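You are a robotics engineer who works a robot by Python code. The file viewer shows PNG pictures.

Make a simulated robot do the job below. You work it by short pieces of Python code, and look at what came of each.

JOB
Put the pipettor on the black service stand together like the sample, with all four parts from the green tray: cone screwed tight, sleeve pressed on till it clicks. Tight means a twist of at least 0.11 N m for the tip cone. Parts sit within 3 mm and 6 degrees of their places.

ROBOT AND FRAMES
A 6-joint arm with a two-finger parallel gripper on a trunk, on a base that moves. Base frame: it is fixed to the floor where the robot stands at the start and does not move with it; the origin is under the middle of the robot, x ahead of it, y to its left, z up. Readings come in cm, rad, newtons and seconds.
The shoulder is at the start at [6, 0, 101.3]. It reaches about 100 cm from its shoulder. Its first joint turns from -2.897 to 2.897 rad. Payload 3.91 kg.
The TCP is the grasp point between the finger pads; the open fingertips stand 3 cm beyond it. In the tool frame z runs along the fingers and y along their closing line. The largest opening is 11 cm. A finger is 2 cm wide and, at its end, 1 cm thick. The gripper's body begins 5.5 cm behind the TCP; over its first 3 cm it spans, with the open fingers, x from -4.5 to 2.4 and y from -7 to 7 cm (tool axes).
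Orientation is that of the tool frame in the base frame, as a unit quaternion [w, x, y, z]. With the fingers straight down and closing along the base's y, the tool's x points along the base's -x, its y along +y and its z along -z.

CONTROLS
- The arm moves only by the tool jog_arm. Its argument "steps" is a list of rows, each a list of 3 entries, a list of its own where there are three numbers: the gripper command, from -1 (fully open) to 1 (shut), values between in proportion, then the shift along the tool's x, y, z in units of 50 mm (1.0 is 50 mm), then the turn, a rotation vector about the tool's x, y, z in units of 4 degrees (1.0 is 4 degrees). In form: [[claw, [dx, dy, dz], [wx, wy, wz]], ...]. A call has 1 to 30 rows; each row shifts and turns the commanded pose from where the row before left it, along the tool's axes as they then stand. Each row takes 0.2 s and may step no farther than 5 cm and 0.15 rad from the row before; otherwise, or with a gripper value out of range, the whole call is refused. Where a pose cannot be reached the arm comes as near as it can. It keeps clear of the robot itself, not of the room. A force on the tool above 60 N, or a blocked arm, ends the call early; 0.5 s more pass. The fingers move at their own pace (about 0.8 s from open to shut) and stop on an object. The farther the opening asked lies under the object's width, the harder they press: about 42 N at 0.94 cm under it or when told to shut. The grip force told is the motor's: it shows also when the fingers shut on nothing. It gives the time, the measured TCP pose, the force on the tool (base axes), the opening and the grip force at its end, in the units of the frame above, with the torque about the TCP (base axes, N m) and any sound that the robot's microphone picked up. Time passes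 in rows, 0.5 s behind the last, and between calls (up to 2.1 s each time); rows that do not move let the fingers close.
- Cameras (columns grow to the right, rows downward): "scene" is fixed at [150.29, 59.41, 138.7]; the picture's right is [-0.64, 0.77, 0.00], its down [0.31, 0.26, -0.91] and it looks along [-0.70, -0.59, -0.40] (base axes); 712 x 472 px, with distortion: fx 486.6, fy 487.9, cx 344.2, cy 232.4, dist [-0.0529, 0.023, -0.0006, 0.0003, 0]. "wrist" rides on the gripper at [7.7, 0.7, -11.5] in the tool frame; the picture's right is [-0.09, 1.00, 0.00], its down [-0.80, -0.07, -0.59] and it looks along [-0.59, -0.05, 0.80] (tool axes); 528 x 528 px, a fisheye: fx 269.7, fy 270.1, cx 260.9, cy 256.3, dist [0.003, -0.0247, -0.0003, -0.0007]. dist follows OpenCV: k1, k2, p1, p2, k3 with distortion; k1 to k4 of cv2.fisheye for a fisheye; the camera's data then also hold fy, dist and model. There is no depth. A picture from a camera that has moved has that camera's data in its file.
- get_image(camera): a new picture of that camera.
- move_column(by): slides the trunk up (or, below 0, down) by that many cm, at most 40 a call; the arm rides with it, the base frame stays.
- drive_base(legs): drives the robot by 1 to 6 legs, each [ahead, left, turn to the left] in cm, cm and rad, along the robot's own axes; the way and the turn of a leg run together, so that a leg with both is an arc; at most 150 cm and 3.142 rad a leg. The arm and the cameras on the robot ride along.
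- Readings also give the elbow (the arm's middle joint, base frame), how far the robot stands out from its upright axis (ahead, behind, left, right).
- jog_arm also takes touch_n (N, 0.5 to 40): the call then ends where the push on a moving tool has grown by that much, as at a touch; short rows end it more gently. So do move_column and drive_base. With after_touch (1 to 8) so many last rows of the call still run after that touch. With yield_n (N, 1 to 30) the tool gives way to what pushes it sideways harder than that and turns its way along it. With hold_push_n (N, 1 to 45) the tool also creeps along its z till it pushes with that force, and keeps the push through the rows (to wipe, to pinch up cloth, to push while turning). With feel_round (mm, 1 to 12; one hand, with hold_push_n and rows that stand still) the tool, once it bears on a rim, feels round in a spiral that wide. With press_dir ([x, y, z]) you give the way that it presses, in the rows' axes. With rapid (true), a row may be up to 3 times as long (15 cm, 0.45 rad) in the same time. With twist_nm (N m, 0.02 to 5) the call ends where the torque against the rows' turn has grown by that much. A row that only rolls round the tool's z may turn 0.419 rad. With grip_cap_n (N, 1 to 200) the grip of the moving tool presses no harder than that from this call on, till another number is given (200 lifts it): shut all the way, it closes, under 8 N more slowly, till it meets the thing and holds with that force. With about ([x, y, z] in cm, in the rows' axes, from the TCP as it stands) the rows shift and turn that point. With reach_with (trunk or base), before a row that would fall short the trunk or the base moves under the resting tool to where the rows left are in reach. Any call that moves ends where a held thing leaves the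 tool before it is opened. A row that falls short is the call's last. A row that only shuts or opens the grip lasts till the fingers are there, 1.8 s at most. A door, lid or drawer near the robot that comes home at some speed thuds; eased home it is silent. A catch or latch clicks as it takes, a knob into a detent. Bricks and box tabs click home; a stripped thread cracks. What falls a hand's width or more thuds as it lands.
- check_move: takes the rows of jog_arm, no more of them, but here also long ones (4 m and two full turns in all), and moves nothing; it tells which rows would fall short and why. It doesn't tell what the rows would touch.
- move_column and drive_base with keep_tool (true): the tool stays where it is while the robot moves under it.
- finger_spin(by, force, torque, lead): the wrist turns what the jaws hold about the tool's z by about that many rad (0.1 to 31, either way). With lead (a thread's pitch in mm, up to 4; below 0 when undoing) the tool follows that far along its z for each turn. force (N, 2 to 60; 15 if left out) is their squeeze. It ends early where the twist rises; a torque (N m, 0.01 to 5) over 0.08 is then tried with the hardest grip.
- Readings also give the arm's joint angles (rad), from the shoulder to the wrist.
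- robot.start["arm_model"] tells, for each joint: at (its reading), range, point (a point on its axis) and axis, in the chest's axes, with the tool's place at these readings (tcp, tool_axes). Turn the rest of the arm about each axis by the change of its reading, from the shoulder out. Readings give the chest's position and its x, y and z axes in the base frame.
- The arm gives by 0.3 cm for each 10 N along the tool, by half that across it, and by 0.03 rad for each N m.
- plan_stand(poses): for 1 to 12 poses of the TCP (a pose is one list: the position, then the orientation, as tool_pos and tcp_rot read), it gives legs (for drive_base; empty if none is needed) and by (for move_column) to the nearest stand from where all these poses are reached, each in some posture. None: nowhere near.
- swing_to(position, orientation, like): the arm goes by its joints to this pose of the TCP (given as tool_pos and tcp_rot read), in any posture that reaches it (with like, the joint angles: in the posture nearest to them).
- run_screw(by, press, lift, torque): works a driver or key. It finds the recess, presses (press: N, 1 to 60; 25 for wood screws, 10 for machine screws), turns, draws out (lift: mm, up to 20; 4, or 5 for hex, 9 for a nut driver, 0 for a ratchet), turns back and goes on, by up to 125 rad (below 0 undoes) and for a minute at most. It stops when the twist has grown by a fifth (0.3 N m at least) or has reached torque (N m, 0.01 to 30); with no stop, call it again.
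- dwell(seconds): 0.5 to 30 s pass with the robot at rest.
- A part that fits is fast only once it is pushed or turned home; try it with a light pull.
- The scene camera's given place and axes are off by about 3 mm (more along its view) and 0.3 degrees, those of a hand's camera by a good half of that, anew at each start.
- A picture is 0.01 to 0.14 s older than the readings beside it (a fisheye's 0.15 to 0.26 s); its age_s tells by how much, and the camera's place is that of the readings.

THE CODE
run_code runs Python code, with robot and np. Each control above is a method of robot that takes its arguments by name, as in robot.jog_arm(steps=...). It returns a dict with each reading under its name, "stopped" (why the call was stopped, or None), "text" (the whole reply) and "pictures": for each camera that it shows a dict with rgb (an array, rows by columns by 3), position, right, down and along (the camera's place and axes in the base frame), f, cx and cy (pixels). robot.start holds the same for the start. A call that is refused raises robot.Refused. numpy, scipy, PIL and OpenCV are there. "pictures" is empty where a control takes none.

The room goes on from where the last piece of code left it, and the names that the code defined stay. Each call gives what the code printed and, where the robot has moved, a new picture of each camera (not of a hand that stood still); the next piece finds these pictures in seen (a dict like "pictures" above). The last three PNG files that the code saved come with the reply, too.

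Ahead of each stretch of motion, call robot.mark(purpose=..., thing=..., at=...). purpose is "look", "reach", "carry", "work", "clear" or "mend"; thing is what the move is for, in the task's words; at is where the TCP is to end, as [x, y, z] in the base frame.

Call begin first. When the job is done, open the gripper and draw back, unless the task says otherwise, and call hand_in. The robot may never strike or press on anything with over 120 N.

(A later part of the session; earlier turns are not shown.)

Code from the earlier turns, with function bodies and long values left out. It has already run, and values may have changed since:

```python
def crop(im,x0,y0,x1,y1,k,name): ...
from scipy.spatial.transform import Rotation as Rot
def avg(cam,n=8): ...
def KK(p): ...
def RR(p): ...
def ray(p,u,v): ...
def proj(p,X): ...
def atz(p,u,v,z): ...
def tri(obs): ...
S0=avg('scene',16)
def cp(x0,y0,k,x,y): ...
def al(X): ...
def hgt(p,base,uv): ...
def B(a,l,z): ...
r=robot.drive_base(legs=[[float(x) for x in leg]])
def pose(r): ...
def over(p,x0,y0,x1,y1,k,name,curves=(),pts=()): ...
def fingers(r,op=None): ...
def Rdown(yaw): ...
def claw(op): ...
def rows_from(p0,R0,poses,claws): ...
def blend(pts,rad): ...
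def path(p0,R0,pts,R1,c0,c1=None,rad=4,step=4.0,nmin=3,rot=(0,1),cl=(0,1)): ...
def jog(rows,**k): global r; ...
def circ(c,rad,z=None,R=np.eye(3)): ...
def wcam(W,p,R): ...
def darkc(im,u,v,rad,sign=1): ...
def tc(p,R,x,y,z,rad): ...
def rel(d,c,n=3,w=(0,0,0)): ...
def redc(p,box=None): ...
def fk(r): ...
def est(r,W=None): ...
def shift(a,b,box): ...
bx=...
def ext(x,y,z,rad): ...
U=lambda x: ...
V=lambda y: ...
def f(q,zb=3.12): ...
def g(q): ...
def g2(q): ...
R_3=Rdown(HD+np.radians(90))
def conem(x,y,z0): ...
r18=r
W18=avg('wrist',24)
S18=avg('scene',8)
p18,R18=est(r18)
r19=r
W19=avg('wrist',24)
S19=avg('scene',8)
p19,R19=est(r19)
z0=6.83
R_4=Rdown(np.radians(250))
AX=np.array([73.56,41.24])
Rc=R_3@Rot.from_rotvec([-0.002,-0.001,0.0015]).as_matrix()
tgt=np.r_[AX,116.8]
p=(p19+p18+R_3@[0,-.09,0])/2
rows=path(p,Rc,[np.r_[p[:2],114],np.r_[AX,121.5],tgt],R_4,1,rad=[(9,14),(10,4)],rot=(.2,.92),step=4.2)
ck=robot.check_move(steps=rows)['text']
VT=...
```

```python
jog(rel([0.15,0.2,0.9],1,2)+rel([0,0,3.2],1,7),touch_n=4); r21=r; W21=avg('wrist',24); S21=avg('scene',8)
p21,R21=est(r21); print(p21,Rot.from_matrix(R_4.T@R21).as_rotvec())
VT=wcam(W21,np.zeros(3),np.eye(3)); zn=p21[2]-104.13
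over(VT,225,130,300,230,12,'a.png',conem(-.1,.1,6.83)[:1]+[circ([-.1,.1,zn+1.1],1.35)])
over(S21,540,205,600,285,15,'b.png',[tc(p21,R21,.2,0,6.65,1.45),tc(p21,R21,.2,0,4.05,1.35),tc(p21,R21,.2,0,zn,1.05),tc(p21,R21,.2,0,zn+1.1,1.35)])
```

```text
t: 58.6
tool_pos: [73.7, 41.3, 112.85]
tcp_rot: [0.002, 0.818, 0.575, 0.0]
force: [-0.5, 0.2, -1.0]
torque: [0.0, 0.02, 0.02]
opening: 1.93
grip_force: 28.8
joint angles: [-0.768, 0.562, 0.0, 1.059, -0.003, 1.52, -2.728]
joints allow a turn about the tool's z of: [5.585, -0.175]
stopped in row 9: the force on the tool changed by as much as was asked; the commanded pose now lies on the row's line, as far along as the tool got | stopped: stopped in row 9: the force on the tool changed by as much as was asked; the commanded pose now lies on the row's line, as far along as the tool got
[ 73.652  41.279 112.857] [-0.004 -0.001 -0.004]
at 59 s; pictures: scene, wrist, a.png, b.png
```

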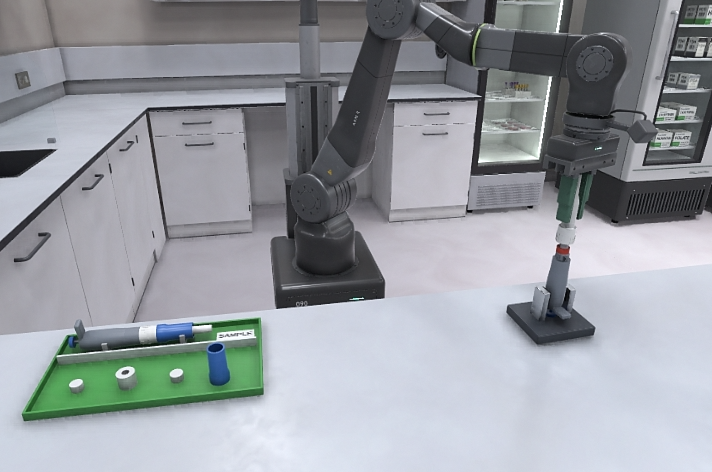

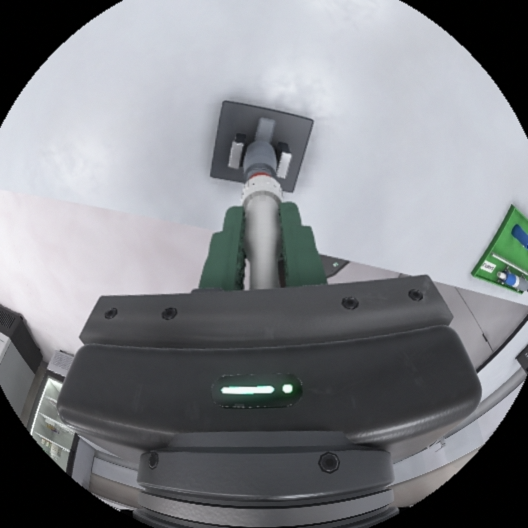

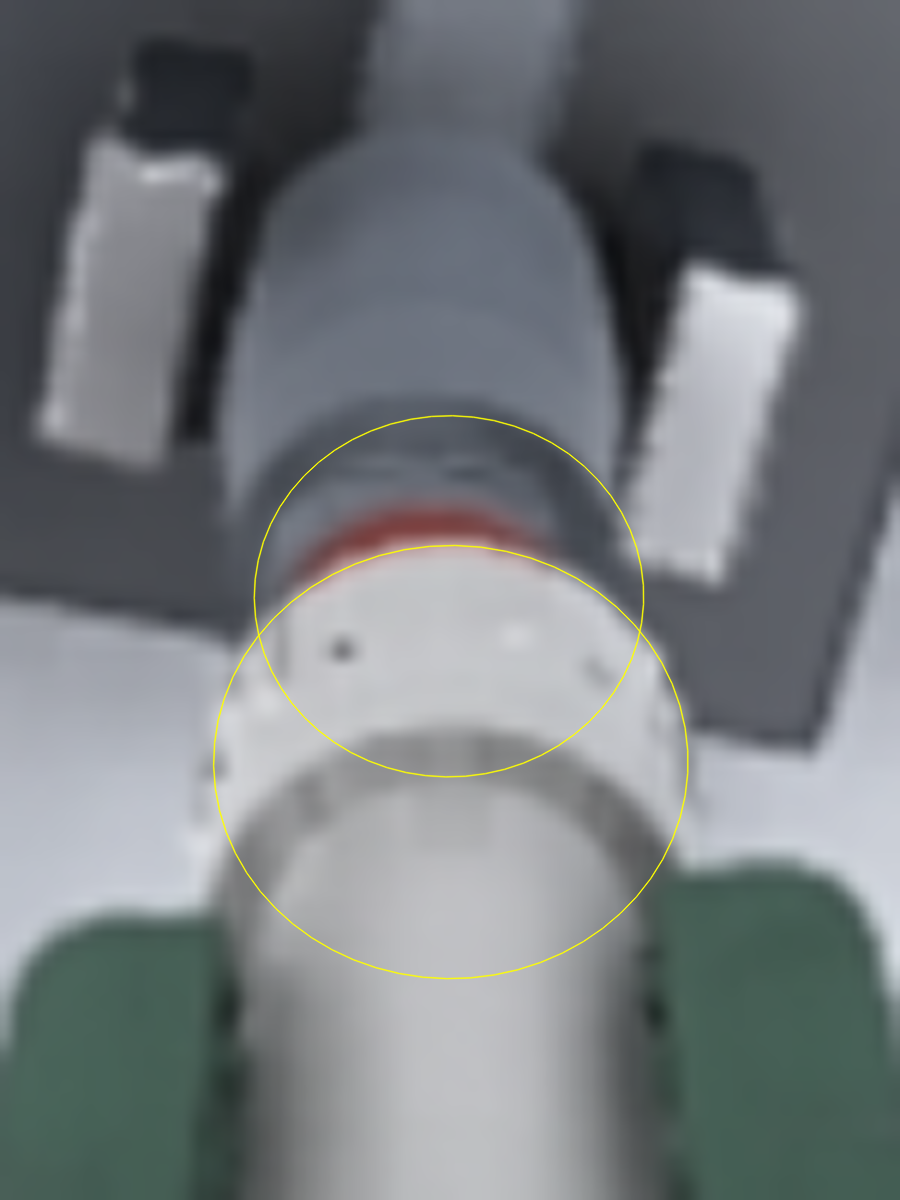

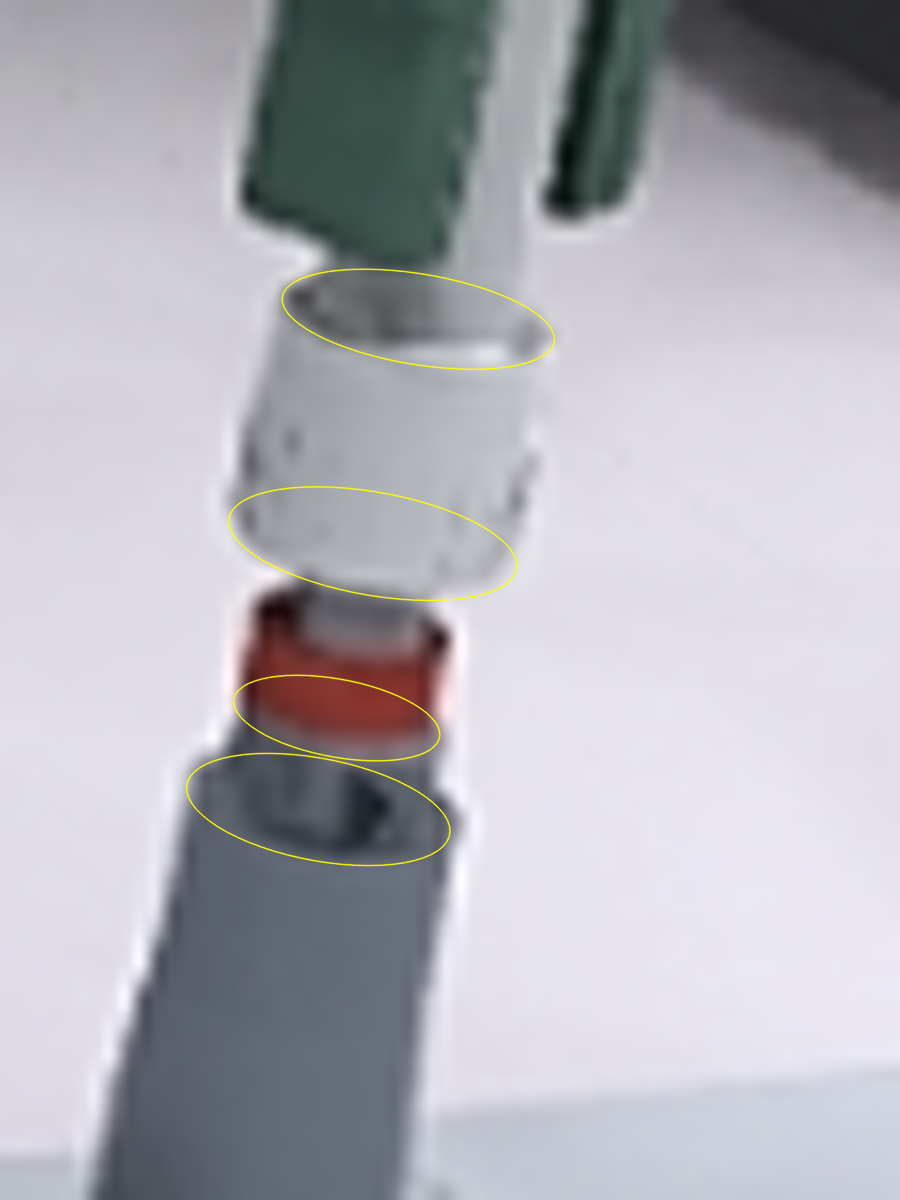

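```python
print((np.array(ext(-.1,.1,zn,1.05))-[225,225,130,130]+.5)*12)
jog(rel([0,-0.13,0],1,1)+rel([0,0,3.0],1,10),touch_n=5); r22=r; W22=avg('wrist',24); S22=avg('scene',8)
p22,R22=est(r22); print(p22,Rot.from_matrix(R_4.T@R22).as_rotvec())
VT=wcam(W22,np.zeros(3),np.eye(3)); zn=p22[2]-104.13
over(VT,225,130,300,230,12,'a.png',conem(-.1,.1,6.83)[:1]+[circ([-.1,.1,zn+1.1],1.35)])
over(S22,540,205,600,285,15,'b.png')
```

```text
[291.22  607.972 507.962 800.333]
t: 61.5
tool_pos: [73.6, 41.3, 110.27]
tcp_rot: [0.0, 0.818, 0.575, 0.0]
force: [-1.3, 3.1, 0.1]
torque: [0.0, 0.03, 0.03]
opening: 1.93
grip_force: 28.6
joint angles: [-0.768, 0.576, 0.0, 1.115, -0.002, 1.45, -2.726]
joints allow a turn about the tool's z of: [5.585, -0.175]
stopped in row 11: the force on the tool changed by as much as was asked; the commanded pose now lies on the row's line, as far along as the tool got | stopped: stopped in row 11: the force on the tool changed by as much as was asked; the commanded pose now lies on the row's line, as far along as the tool got
[ 73.633  41.292 110.192] [-0.002  0.    -0.003]
at 62 s; pictures: scene, wrist, a.png, b.png
```

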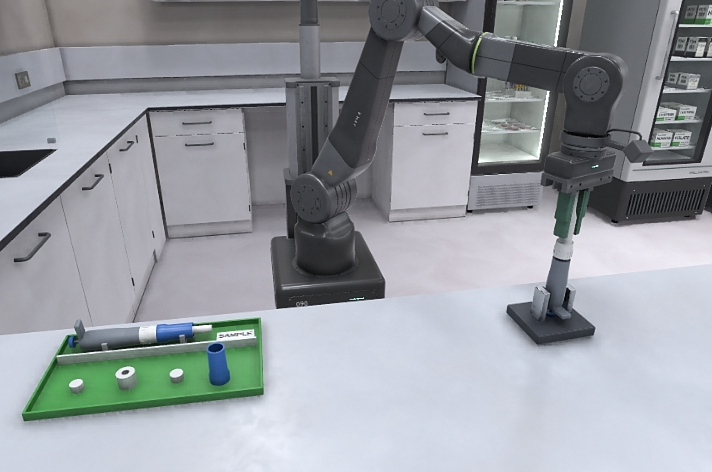

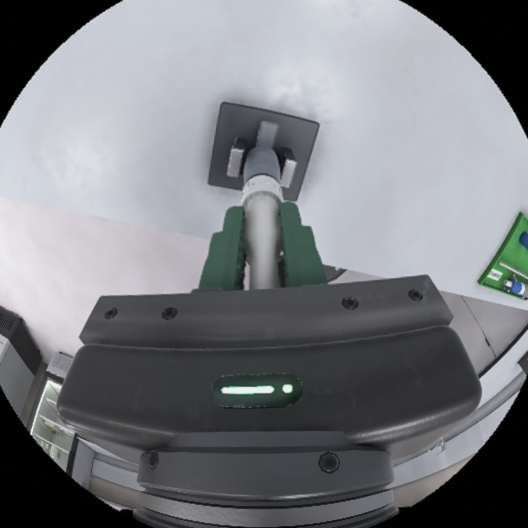

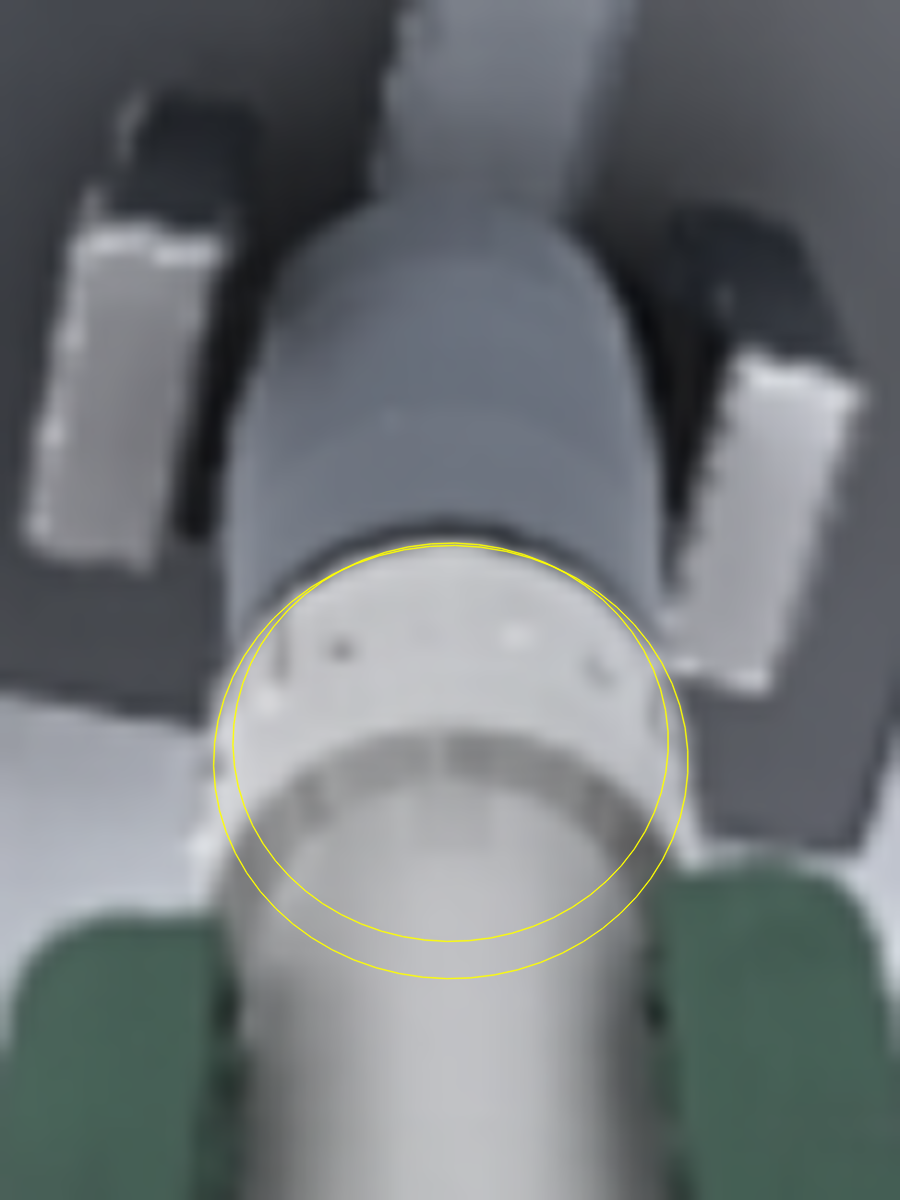

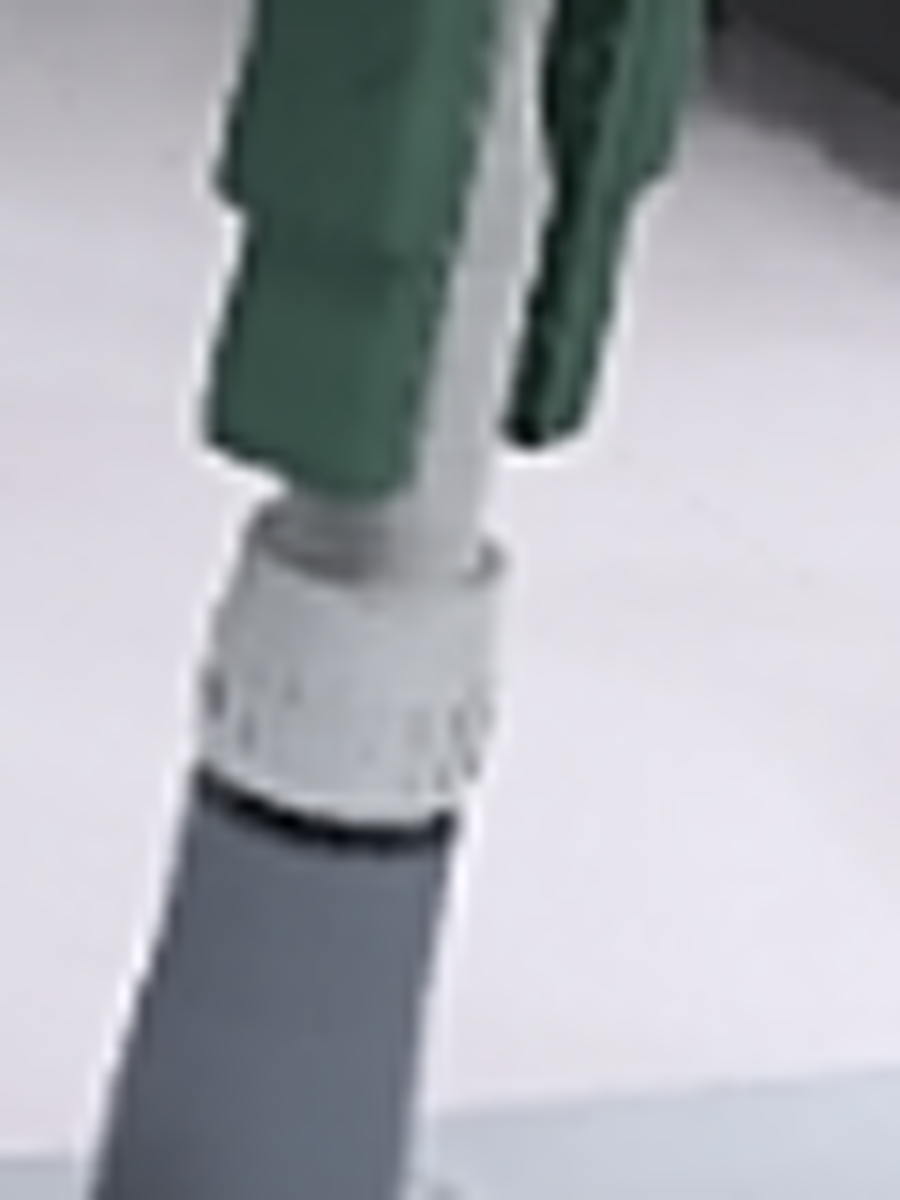

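```python
robot.mark(purpose='work',thing='tip cone, screwed on',at=[73.6,41.3,109.9])
jog(rel([0.035,-0.035,0.05],1,1)+rel([0,0,0],1,14,w=(0,0,3.49)),hold_push_n=4,twist_nm=0.09); r23=r; W23=avg('wrist',12); S23=avg('scene',8)
p23,R23=est(r23); print(p23,R23[:,2])
over(W23,225,130,300,230,10,'a.png')
over(S23,540,205,600,285,15,'b.png')
print({k:shift(S0,S23,b).tolist() for k,b in bx.items() if k=='stand'})
```

```text
t: 65.0
tool_pos: [73.58, 41.34, 110.13]
tcp_rot: [0.0, -0.424, 0.906, 0.002]
force: [-1.1, 2.1, 2.5]
torque: [0.02, -0.02, 0.02]
opening: 1.92
grip_force: 28.8
joint angles: [-0.766, 0.576, 0.0, 1.115, 0.002, 1.445, 0.763]
joints allow a turn about the tool's z of: [2.094, -3.665] | stopped: None
[ 73.615  41.313 110.136] [-0.001  0.003 -1.   ]
{'stand': [0.14000000059604645, -0.05000000074505806]}
at 65 s; pictures: scene, wrist, a.png, b.png
```

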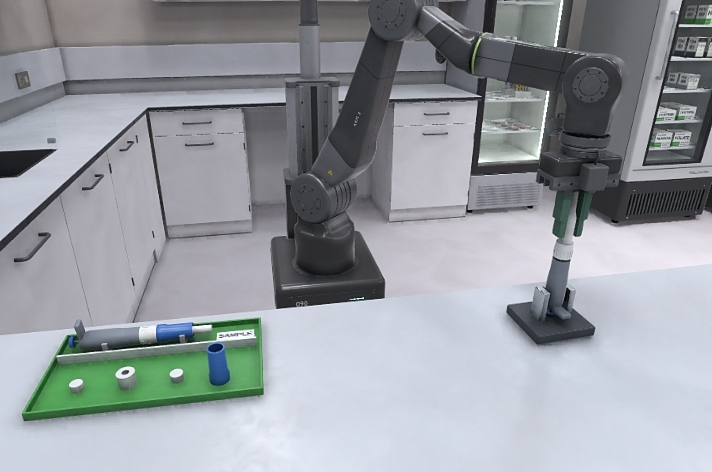

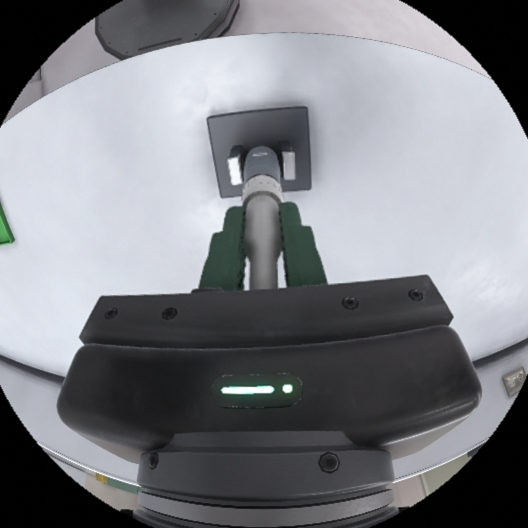

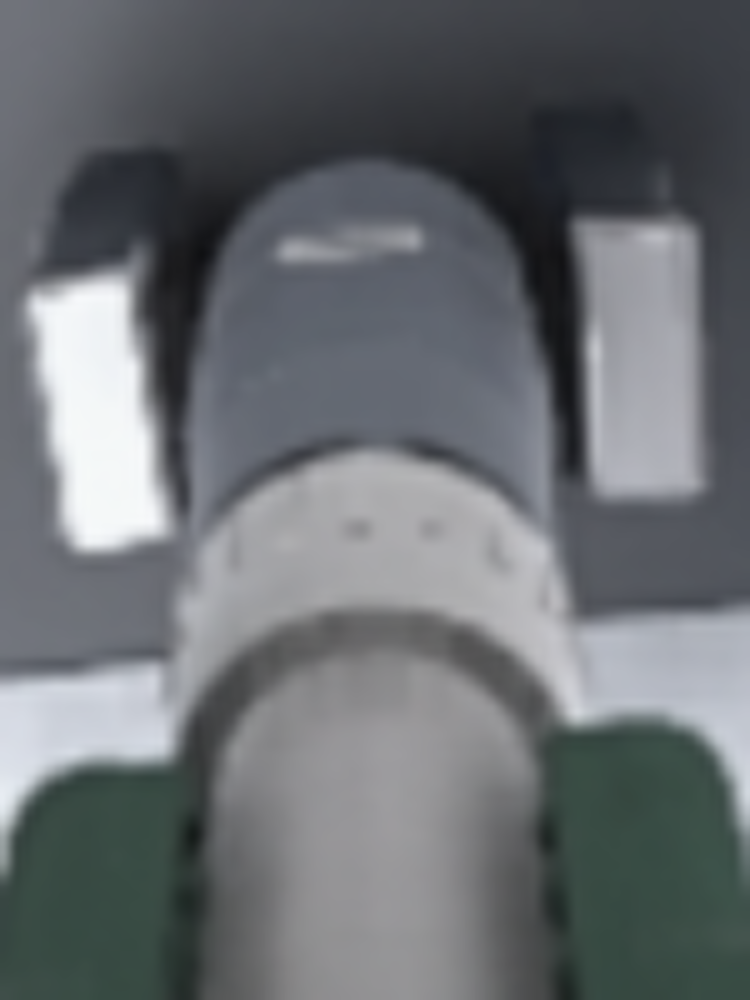

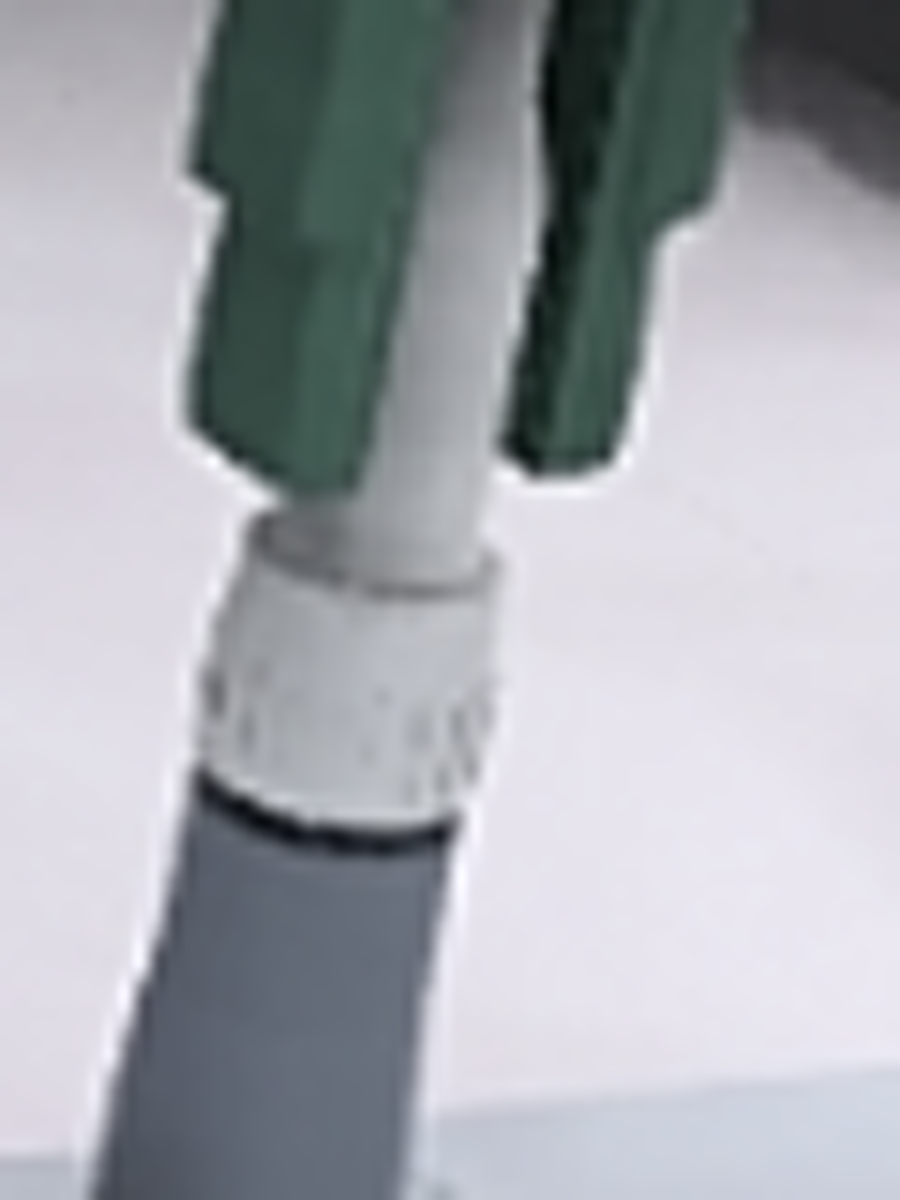

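```python
d=R23.T@np.array([-0.012,0.025,0]); d[2]=0
jog(rel(d,1,1,w=(0,0,.3))+rel([0,0,0],1,5,w=(0,0,1.75)),hold_push_n=4,twist_nm=0.09); r24=r; W24=avg('wrist',12); S24=avg('scene',8)
p24,R24=est(r24); print(p24,R24[:,2])
from scipy.ndimage import map_coordinates
def prof(S,rad=1.38):
    zs=np.arange(102.2,104.3,0.1); out=[]
    for z in zs:
        t=np.radians(13+np.linspace(-35,35,21)); X=np.c_[73.5+rad*np.cos(t),41.42+rad*np.sin(t),z+0*t]; uv=proj(S,X)
        out.append(map_coordinates(S['rgb'].astype(float).mean(2),[uv[:,1],uv[:,0]],order=1).mean())
    out=np.array(out); i=out.argmin(); 
    return out.round().astype(int), np.interp(125,out[i:i+8],zs[i:i+8])
for S in (S22,S23,S24): print(*prof(S))
over(S24,540,205,600,285,12,'b.png')
```

```text
t: 66.6
tool_pos: [73.56, 41.3, 110.08]
tcp_rot: [0.001, 0.555, 0.832, 0.0]
force: [1.6, -0.6, 2.5]
torque: [0.04, 0.0, 0.03]
opening: 1.92
grip_force: 28.7
joint angles: [-0.77, 0.578, 0.0, 1.115, -0.002, 1.447, 2.815]
joints allow a turn about the tool's z of: [0.175, -5.76] | stopped: None
[ 73.546  41.316 110.065] [ 0.002  0.    -1.   ]
[105 105 105 105 105 106 107 102  88  62  41  34  70 134 173 185 181 177
 176 176 176] 103.48559856415187
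[106 106 106 106 106 107 108 102  83  53  42  63 121 176 188 186 183 181
 180 179 179] 103.4073814479393
[107 107 107 107 107 108 109 102  82  51  52  93 148 184 185 181 180 179
 178 178 178] 103.35878796060898
at 67 s; pictures: scene, wrist, b.png
```

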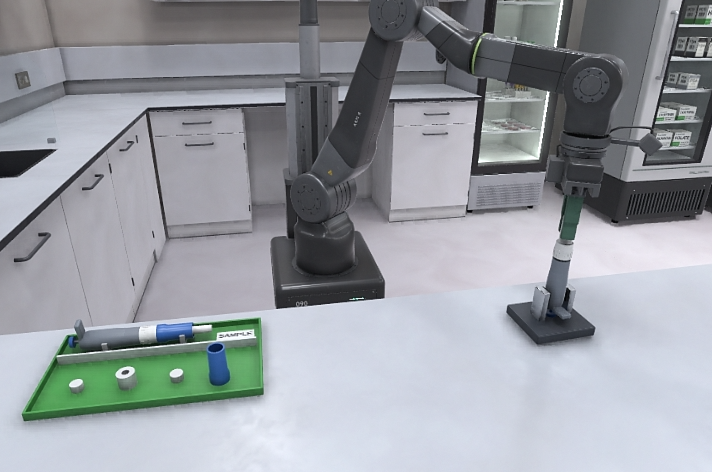

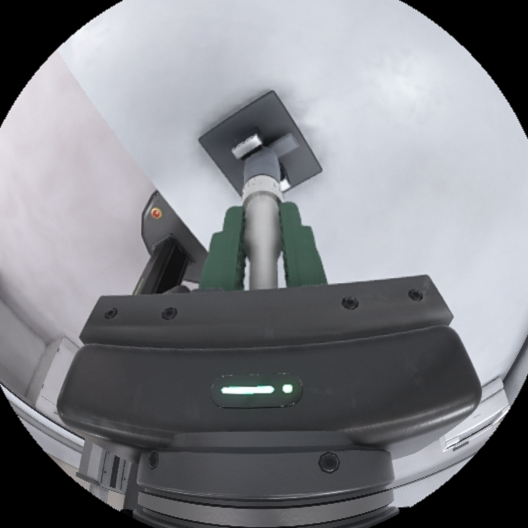

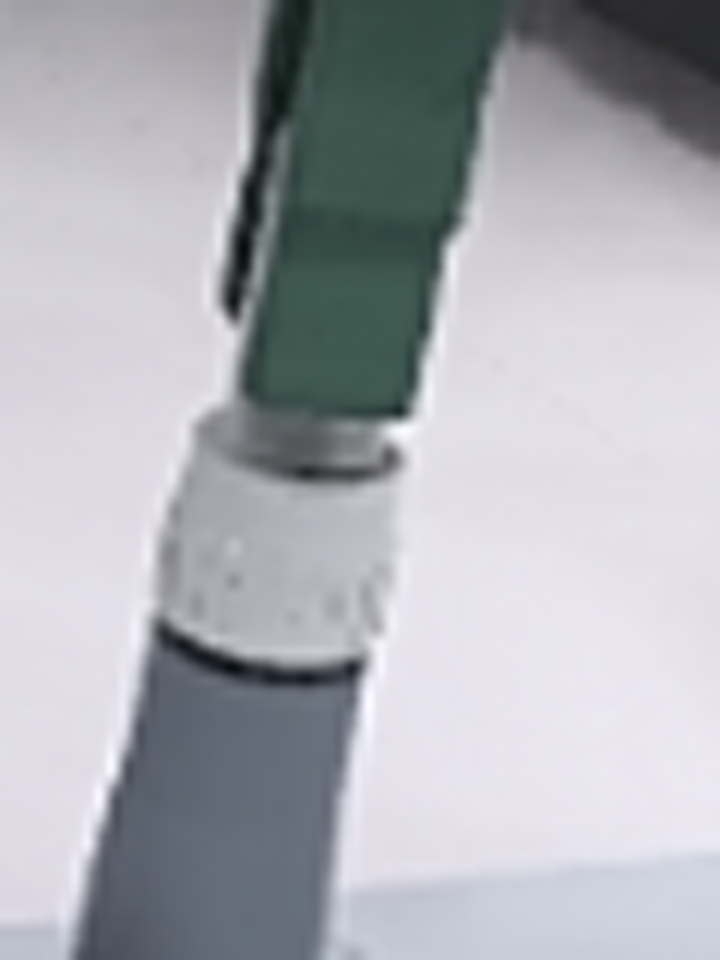

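```python
robot.mark(purpose='work',thing='tip cone, screwed on',at=[73.58,41.31,109.9])
jog(rel([0,0,0],claw(3.1),1)+rel([0,0,0],claw(3.1),14,w=(0,0,-5.6))+rel([0,0,0],1,1)); r25=r
print(est(r25)[0],prof(avg('scene',4))[1])
if r25['stopped'] is None and r25['grip_force']>15 and np.hypot(*r25['force'][:2])<8:
    jog(rel([0,0,0],1,16,w=(0,0,5.6)),hold_push_n=3,twist_nm=0.09); r26=r; S26=avg('scene',8)
    p26,R26=est(r26); print(p26,R26[:,2]); print(*prof(S26))
    over(S26,540,205,600,285,12,'b.png')
```

```text
t: 71.4
tool_pos: [73.53, 41.32, 109.93]
tcp_rot: [0.001, 0.801, 0.599, 0.001]
force: [1.8, -0.5, 0.8]
torque: [0.01, 0.05, 0.01]
opening: 1.9
grip_force: 27.0
joint angles: [-0.77, 0.579, 0.0, 1.117, -0.002, 1.443, -2.786]
joints allow a turn about the tool's z of: [5.76, -0.175] | stopped: None
[ 73.571  41.333 109.956] 103.36200108459983
t: 75.1
tool_pos: [73.71, 41.39, 109.77]
tcp_rot: [0.0, 0.554, 0.833, 0.001]
force: [1.7, 0.0, 2.7]
torque: [0.04, 0.01, 0.03]
opening: 1.9
grip_force: 26.9
joint angles: [-0.77, 0.581, 0.0, 1.121, 0.0, 1.44, 2.813]
joints allow a turn about the tool's z of: [0.175, -5.76] | stopped: None
[ 73.593  41.332 109.709] [ 0.001  0.    -1.   ]
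[107 107 107 107 107 108 108  98  82  78 110 160 182 185 182 180 181 181
 181 180 179] 103.22976689039399
at 75 s; pictures: scene, wrist, b.png
```

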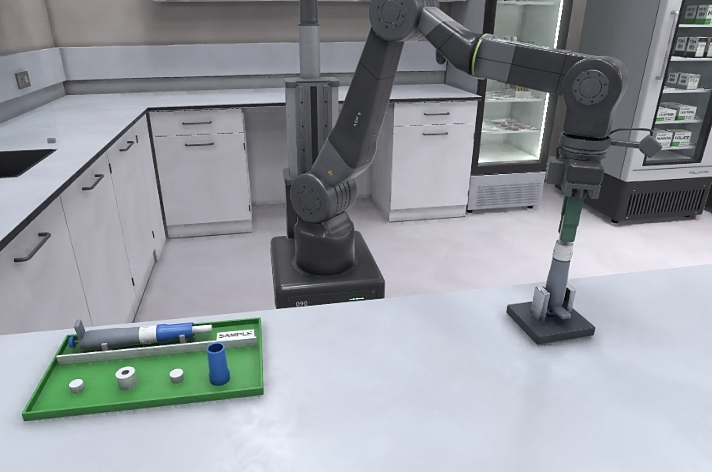

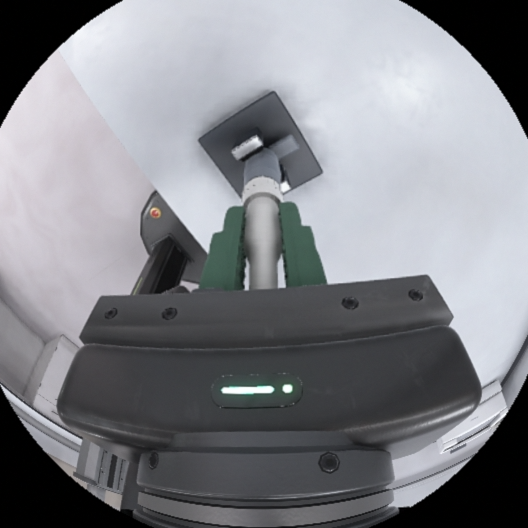

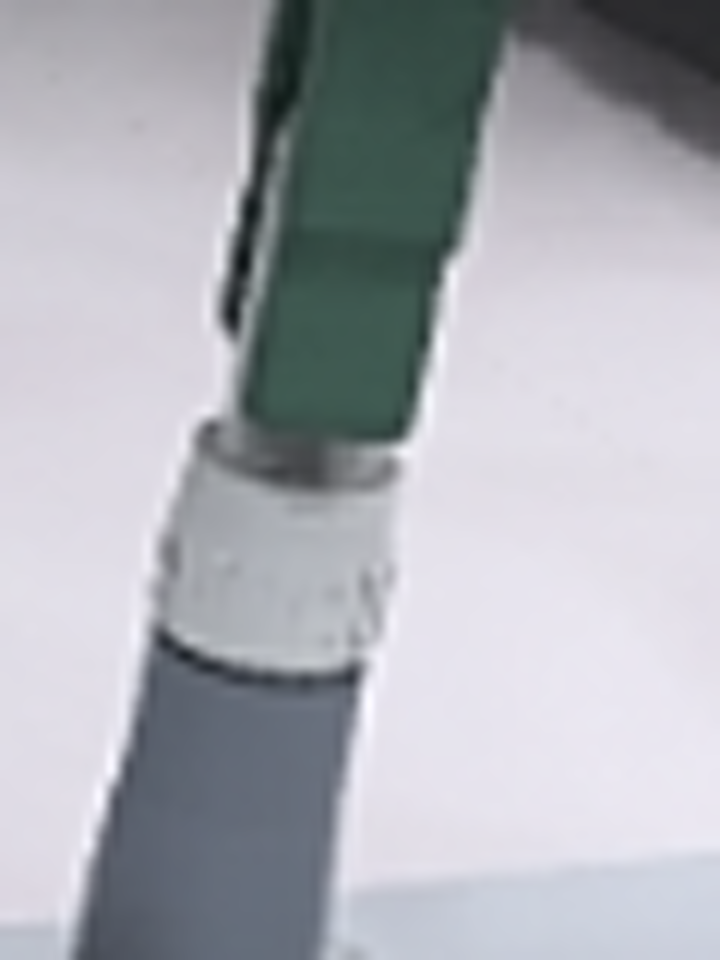

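```python
robot.mark(purpose='work',thing='tip cone, screwed on',at=[73.59,41.32,109.7])
jog(rel([0,0,-0.08],claw(3.1),1)+rel([0,0,-0.08],claw(3.1),14,w=(0,0,-5.6))+rel([0,0,0],1,1),grip_cap_n=11); r27=r
print(est(r27)[0],prof(avg('scene',4))[1])
if r27['stopped'] is None and r27['grip_force']>5 and np.hypot(*r27['force'][:2])<8:
    jog(rel([0,0,0],1,10,w=(0,0,3.2))+rel([0,0,0],1,2,w=(0,0,.4))+rel([0,0,0],1,17,w=(0,0,2.0)),hold_push_n=3,twist_nm=0.07); r28=r; S28=avg('scene',8)
    p28,R28=est(r28); print(p28,R28[:,2]); print(*prof(S28))
    over(S28,540,205,600,285,12,'b.png')
```

```text
t: 80.0
tool_pos: [73.61, 41.29, 109.85]
tcp_rot: [0.001, 0.799, 0.601, 0.001]
force: [1.0, -0.6, -0.5]
torque: [-0.01, -0.03, -0.04]
opening: 1.91
grip_force: 11.9
joint angles: [-0.77, 0.579, 0.0, 1.119, -0.002, 1.443, -2.791]
joints allow a turn about the tool's z of: [5.76, -0.175] | stopped: None
[ 73.566  41.282 109.866] 103.23621118703662
t: 86.2
tool_pos: [73.56, 41.27, 109.69]
tcp_rot: [0.0, 0.553, 0.833, 0.001]
force: [2.0, 1.0, 3.1]
torque: [0.07, 0.01, 0.0]
opening: 1.91
grip_force: 11.5
joint angles: [-0.77, 0.581, 0.0, 1.121, -0.002, 1.44, 2.813]
joints allow a turn about the tool's z of: [0.175, -5.76] | stopped: None
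[ 73.568  41.303 109.722] [ 0.002  0.    -1.   ]
[107 107 107 107 107 106 105 104 115 143 168 184 185 182 181 181 180 180
 180 180 179] 103.03529533131935
at 86 s; pictures: scene, wrist, b.png
```

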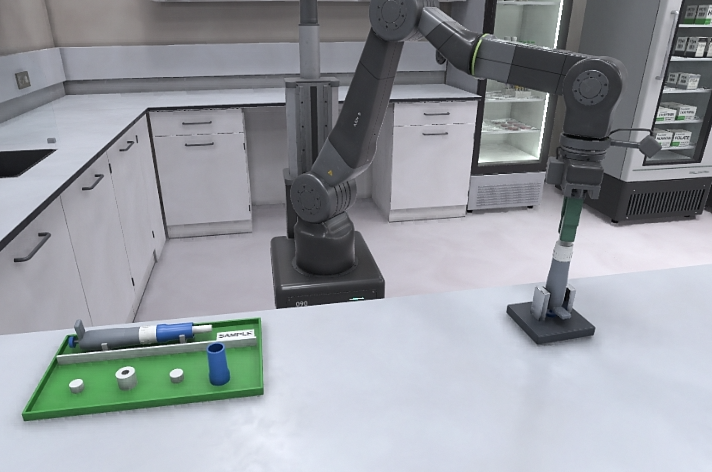

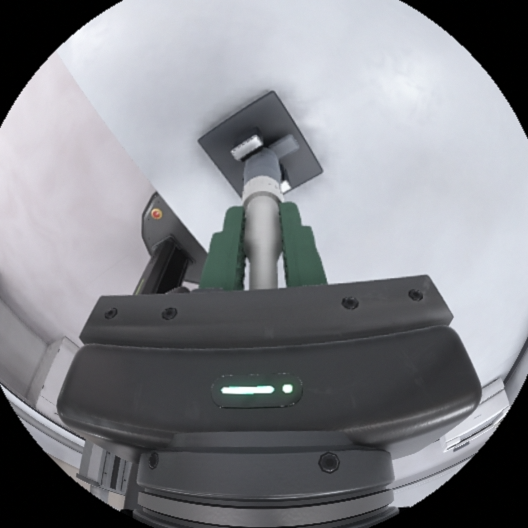

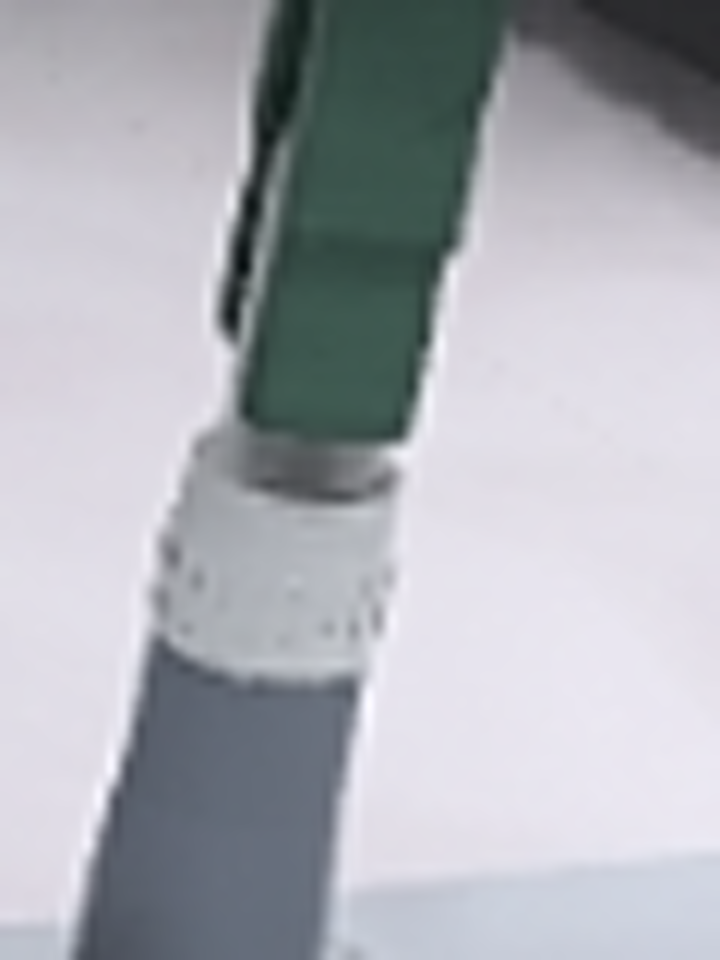

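```python
robot.mark(purpose='work',thing='tip cone, screwed tight',at=[73.59,41.32,109.65])
jog(rel([0,0,-0.05],claw(3.1),1)+rel([0,0,-0.04],claw(3.1),10,w=(0,0,-4.0))+rel([0,0,0],1,1),grip_cap_n=12); r29=r
print(est(r29)[0],prof(avg('scene',4))[1])
if r29['stopped'] is None and r29['grip_force']>5 and np.hypot(*r29['force'][:2])<8:
    jog(rel([0,0,0],1,30,w=(0,0,3.3)),hold_push_n=3,twist_nm=0.07); r30=r; S30=avg('scene',8); W30=avg('wrist',12)
    p30,R30=est(r30); print(p30,R30[:,2]); print(*prof(S30))
    over(S30,540,205,600,285,12,'b.png'); over(W30,225,150,300,250,10,'a.png')
```

```text
t: 90.6
tool_pos: [73.57, 41.47, 109.85]
tcp_rot: [0.002, 0.988, -0.156, 0.001]
force: [-1.5, 0.4, 0.6]
torque: [0.06, 0.08, 0.0]
opening: 1.94
grip_force: 12.1
joint angles: [-0.77, 0.581, 0.0, 1.119, -0.002, 1.442, -1.189]
joints allow a turn about the tool's z of: [4.189, -1.745] | stopped: None
[ 73.485  41.389 109.741] 103.02648560545369
t: 94.5
tool_pos: [73.79, 41.36, 109.69]
tcp_rot: [-0.001, -0.524, 0.852, -0.001]
force: [1.4, 0.2, 0.8]
torque: [-0.03, -0.03, -0.06]
opening: 1.96
grip_force: 11.3
joint angles: [-0.768, 0.583, 0.0, 1.117, 0.0, 1.442, 0.536]
joints allow a turn about the tool's z of: [2.443, -3.491]
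stopped in row 17: the torque grew by the amount asked; the commanded pose is now the measured one | stopped: stopped in row 17: the torque grew by the amount asked; the commanded pose is now the measured one
[ 73.666  41.406 109.686] [ 0.001 -0.003 -1.   ]
[104 104 104 104 104 103 102 108 128 158 177 181 179 176 176 176 176 176
 177 177 176] 102.9857568476791
at 95 s; pictures: scene, wrist, b.png, a.png
```

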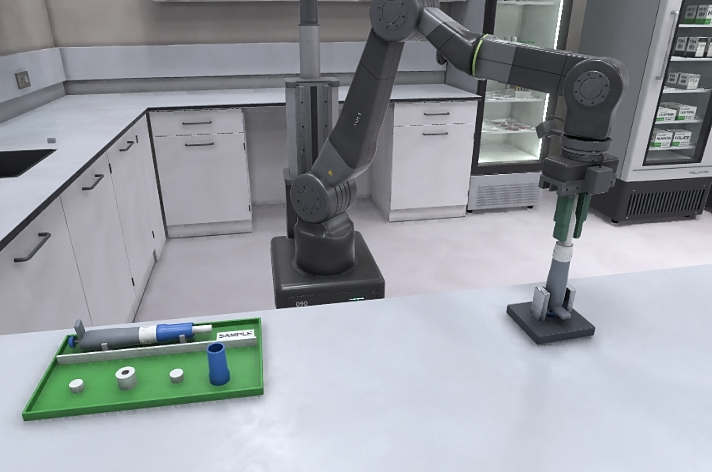

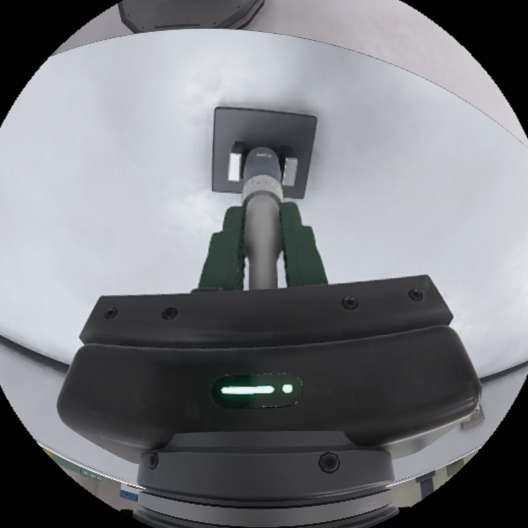

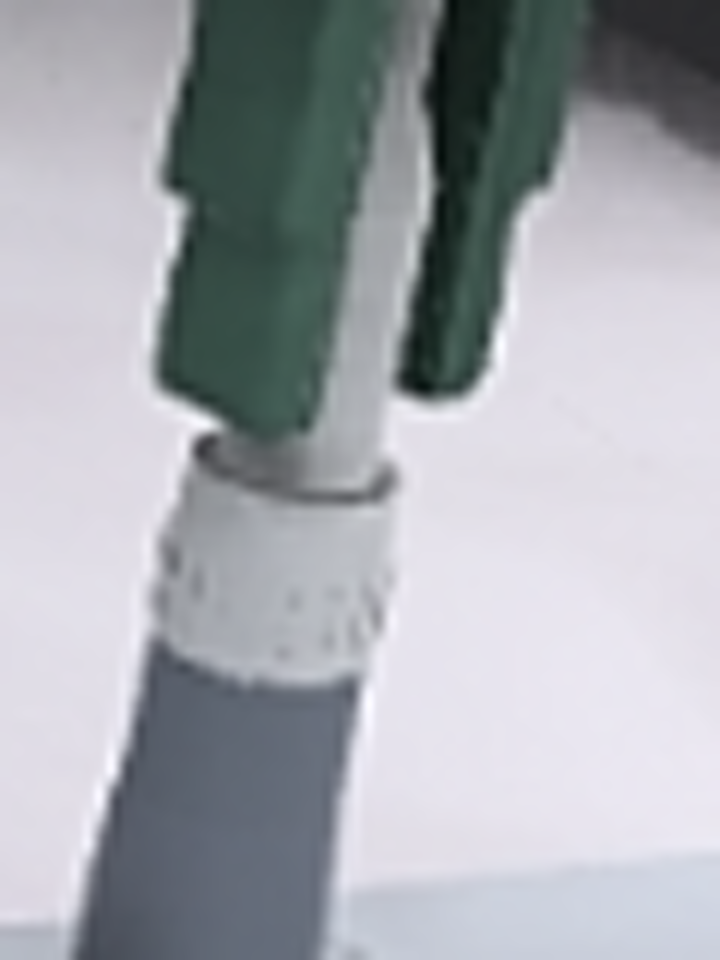

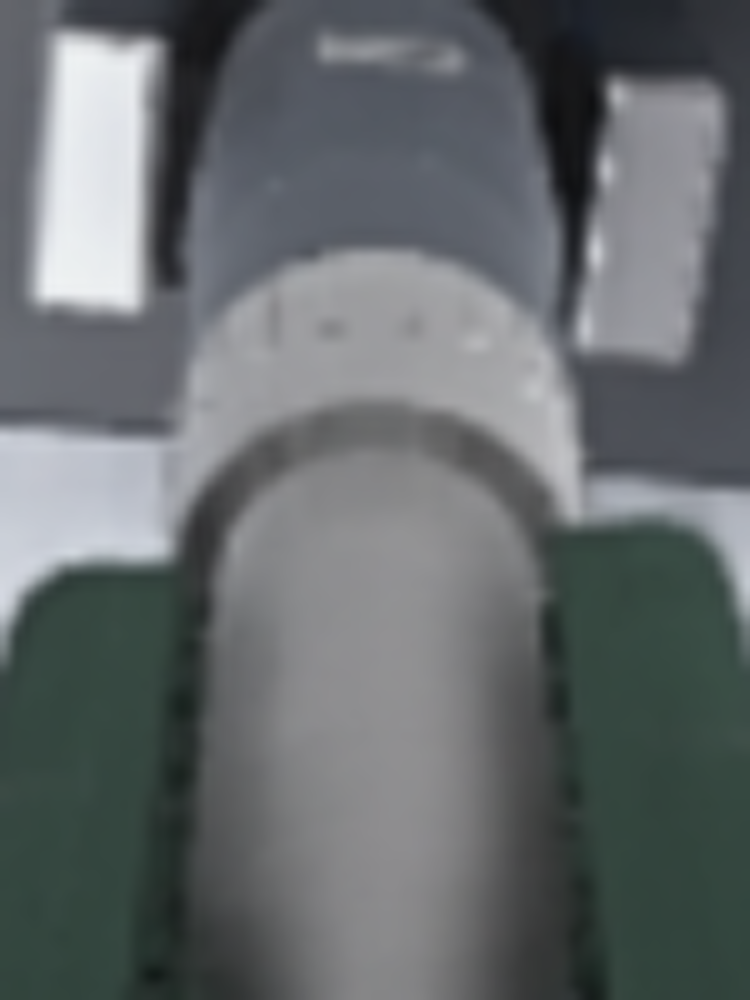

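```python
jog(rel([0,0,0],1,2)+rel([0,0,0],1,12,w=(0,0,0.24)),twist_nm=0.18,grip_cap_n=32); r31=r
W31=avg('wrist',12); over(W31,225,150,300,250,10,'a.png')
```

```text
t: 99.8
tool_pos: [73.81, 41.36, 109.68]
tcp_rot: [-0.001, -0.43, 0.903, -0.001]
force: [2.1, -0.5, -0.1]
torque: [0.06, -0.01, -0.13]
opening: 1.91
grip_force: 27.4
joint angles: [-0.768, 0.585, 0.0, 1.117, 0.0, 1.442, 0.75]
joints allow a turn about the tool's z of: [2.269, -3.665]
stopped in row 14: the torque grew by the amount asked; the commanded pose is now the measured one | stopped: stopped in row 14: the torque grew by the amount asked; the commanded pose is now the measured one
at 100 s; pictures: scene, wrist, a.png
```

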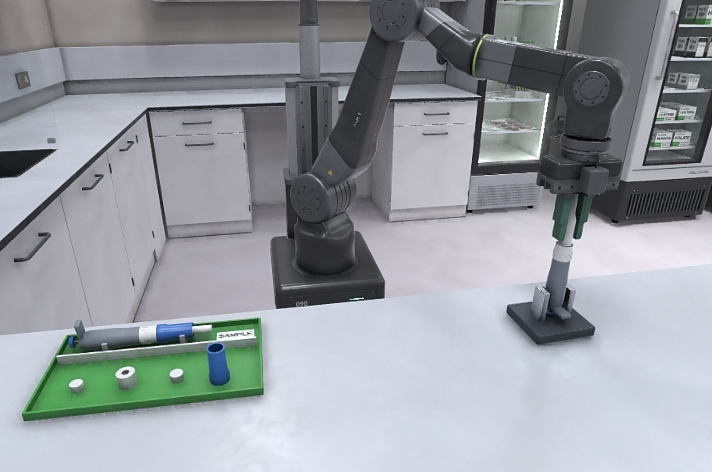

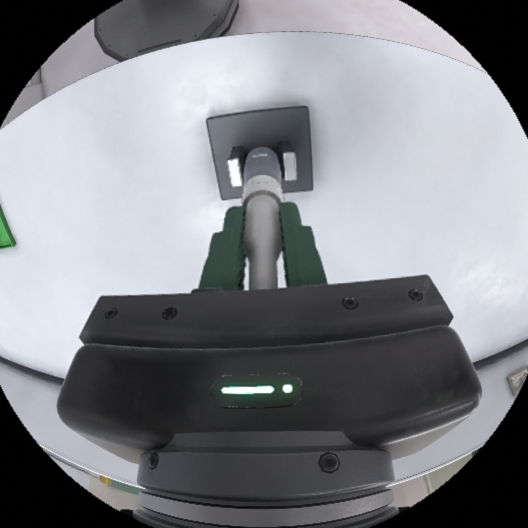

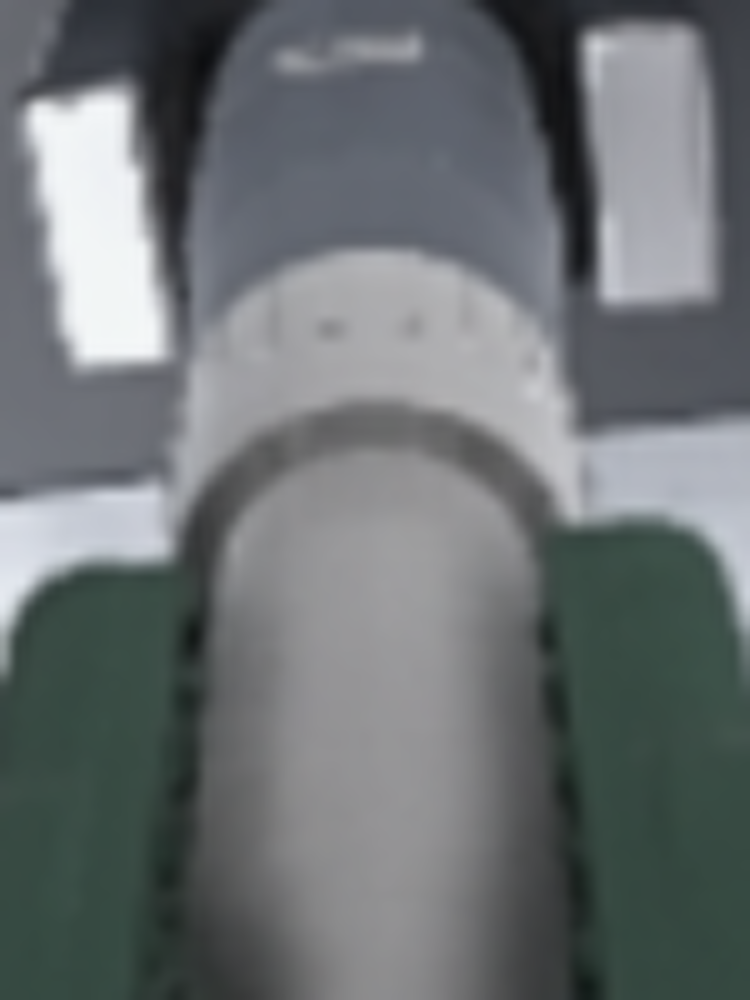

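```python
jog(rel([0,0,0],1,5,w=(0,0,0.14)),twist_nm=0.38); r32=r
W32=avg('wrist',12); over(W32,225,150,300,250,10,'a.png')
S32=avg('scene',8); print(*prof(S32)); print(shift(S0,S32,bx['stand']))
```

```text
t: 101.9
tool_pos: [73.81, 41.35, 109.68]
tcp_rot: [-0.001, -0.371, 0.929, -0.002]
force: [2.9, 0.3, 1.2]
torque: [-0.01, 0.03, 0.19]
opening: 1.91
grip_force: 27.7
joint angles: [-0.768, 0.583, 0.0, 1.117, 0.0, 1.442, 0.88]
joints allow a turn about the tool's z of: [2.094, -3.84] | stopped: None
[105 105 105 105 105 104 103 111 132 163 181 184 181 179 179 179 179 179
 179 179 179] 102.96654634394902
[ 0.14 -0.09]
at 102 s; pictures: scene, wrist, a.png
```

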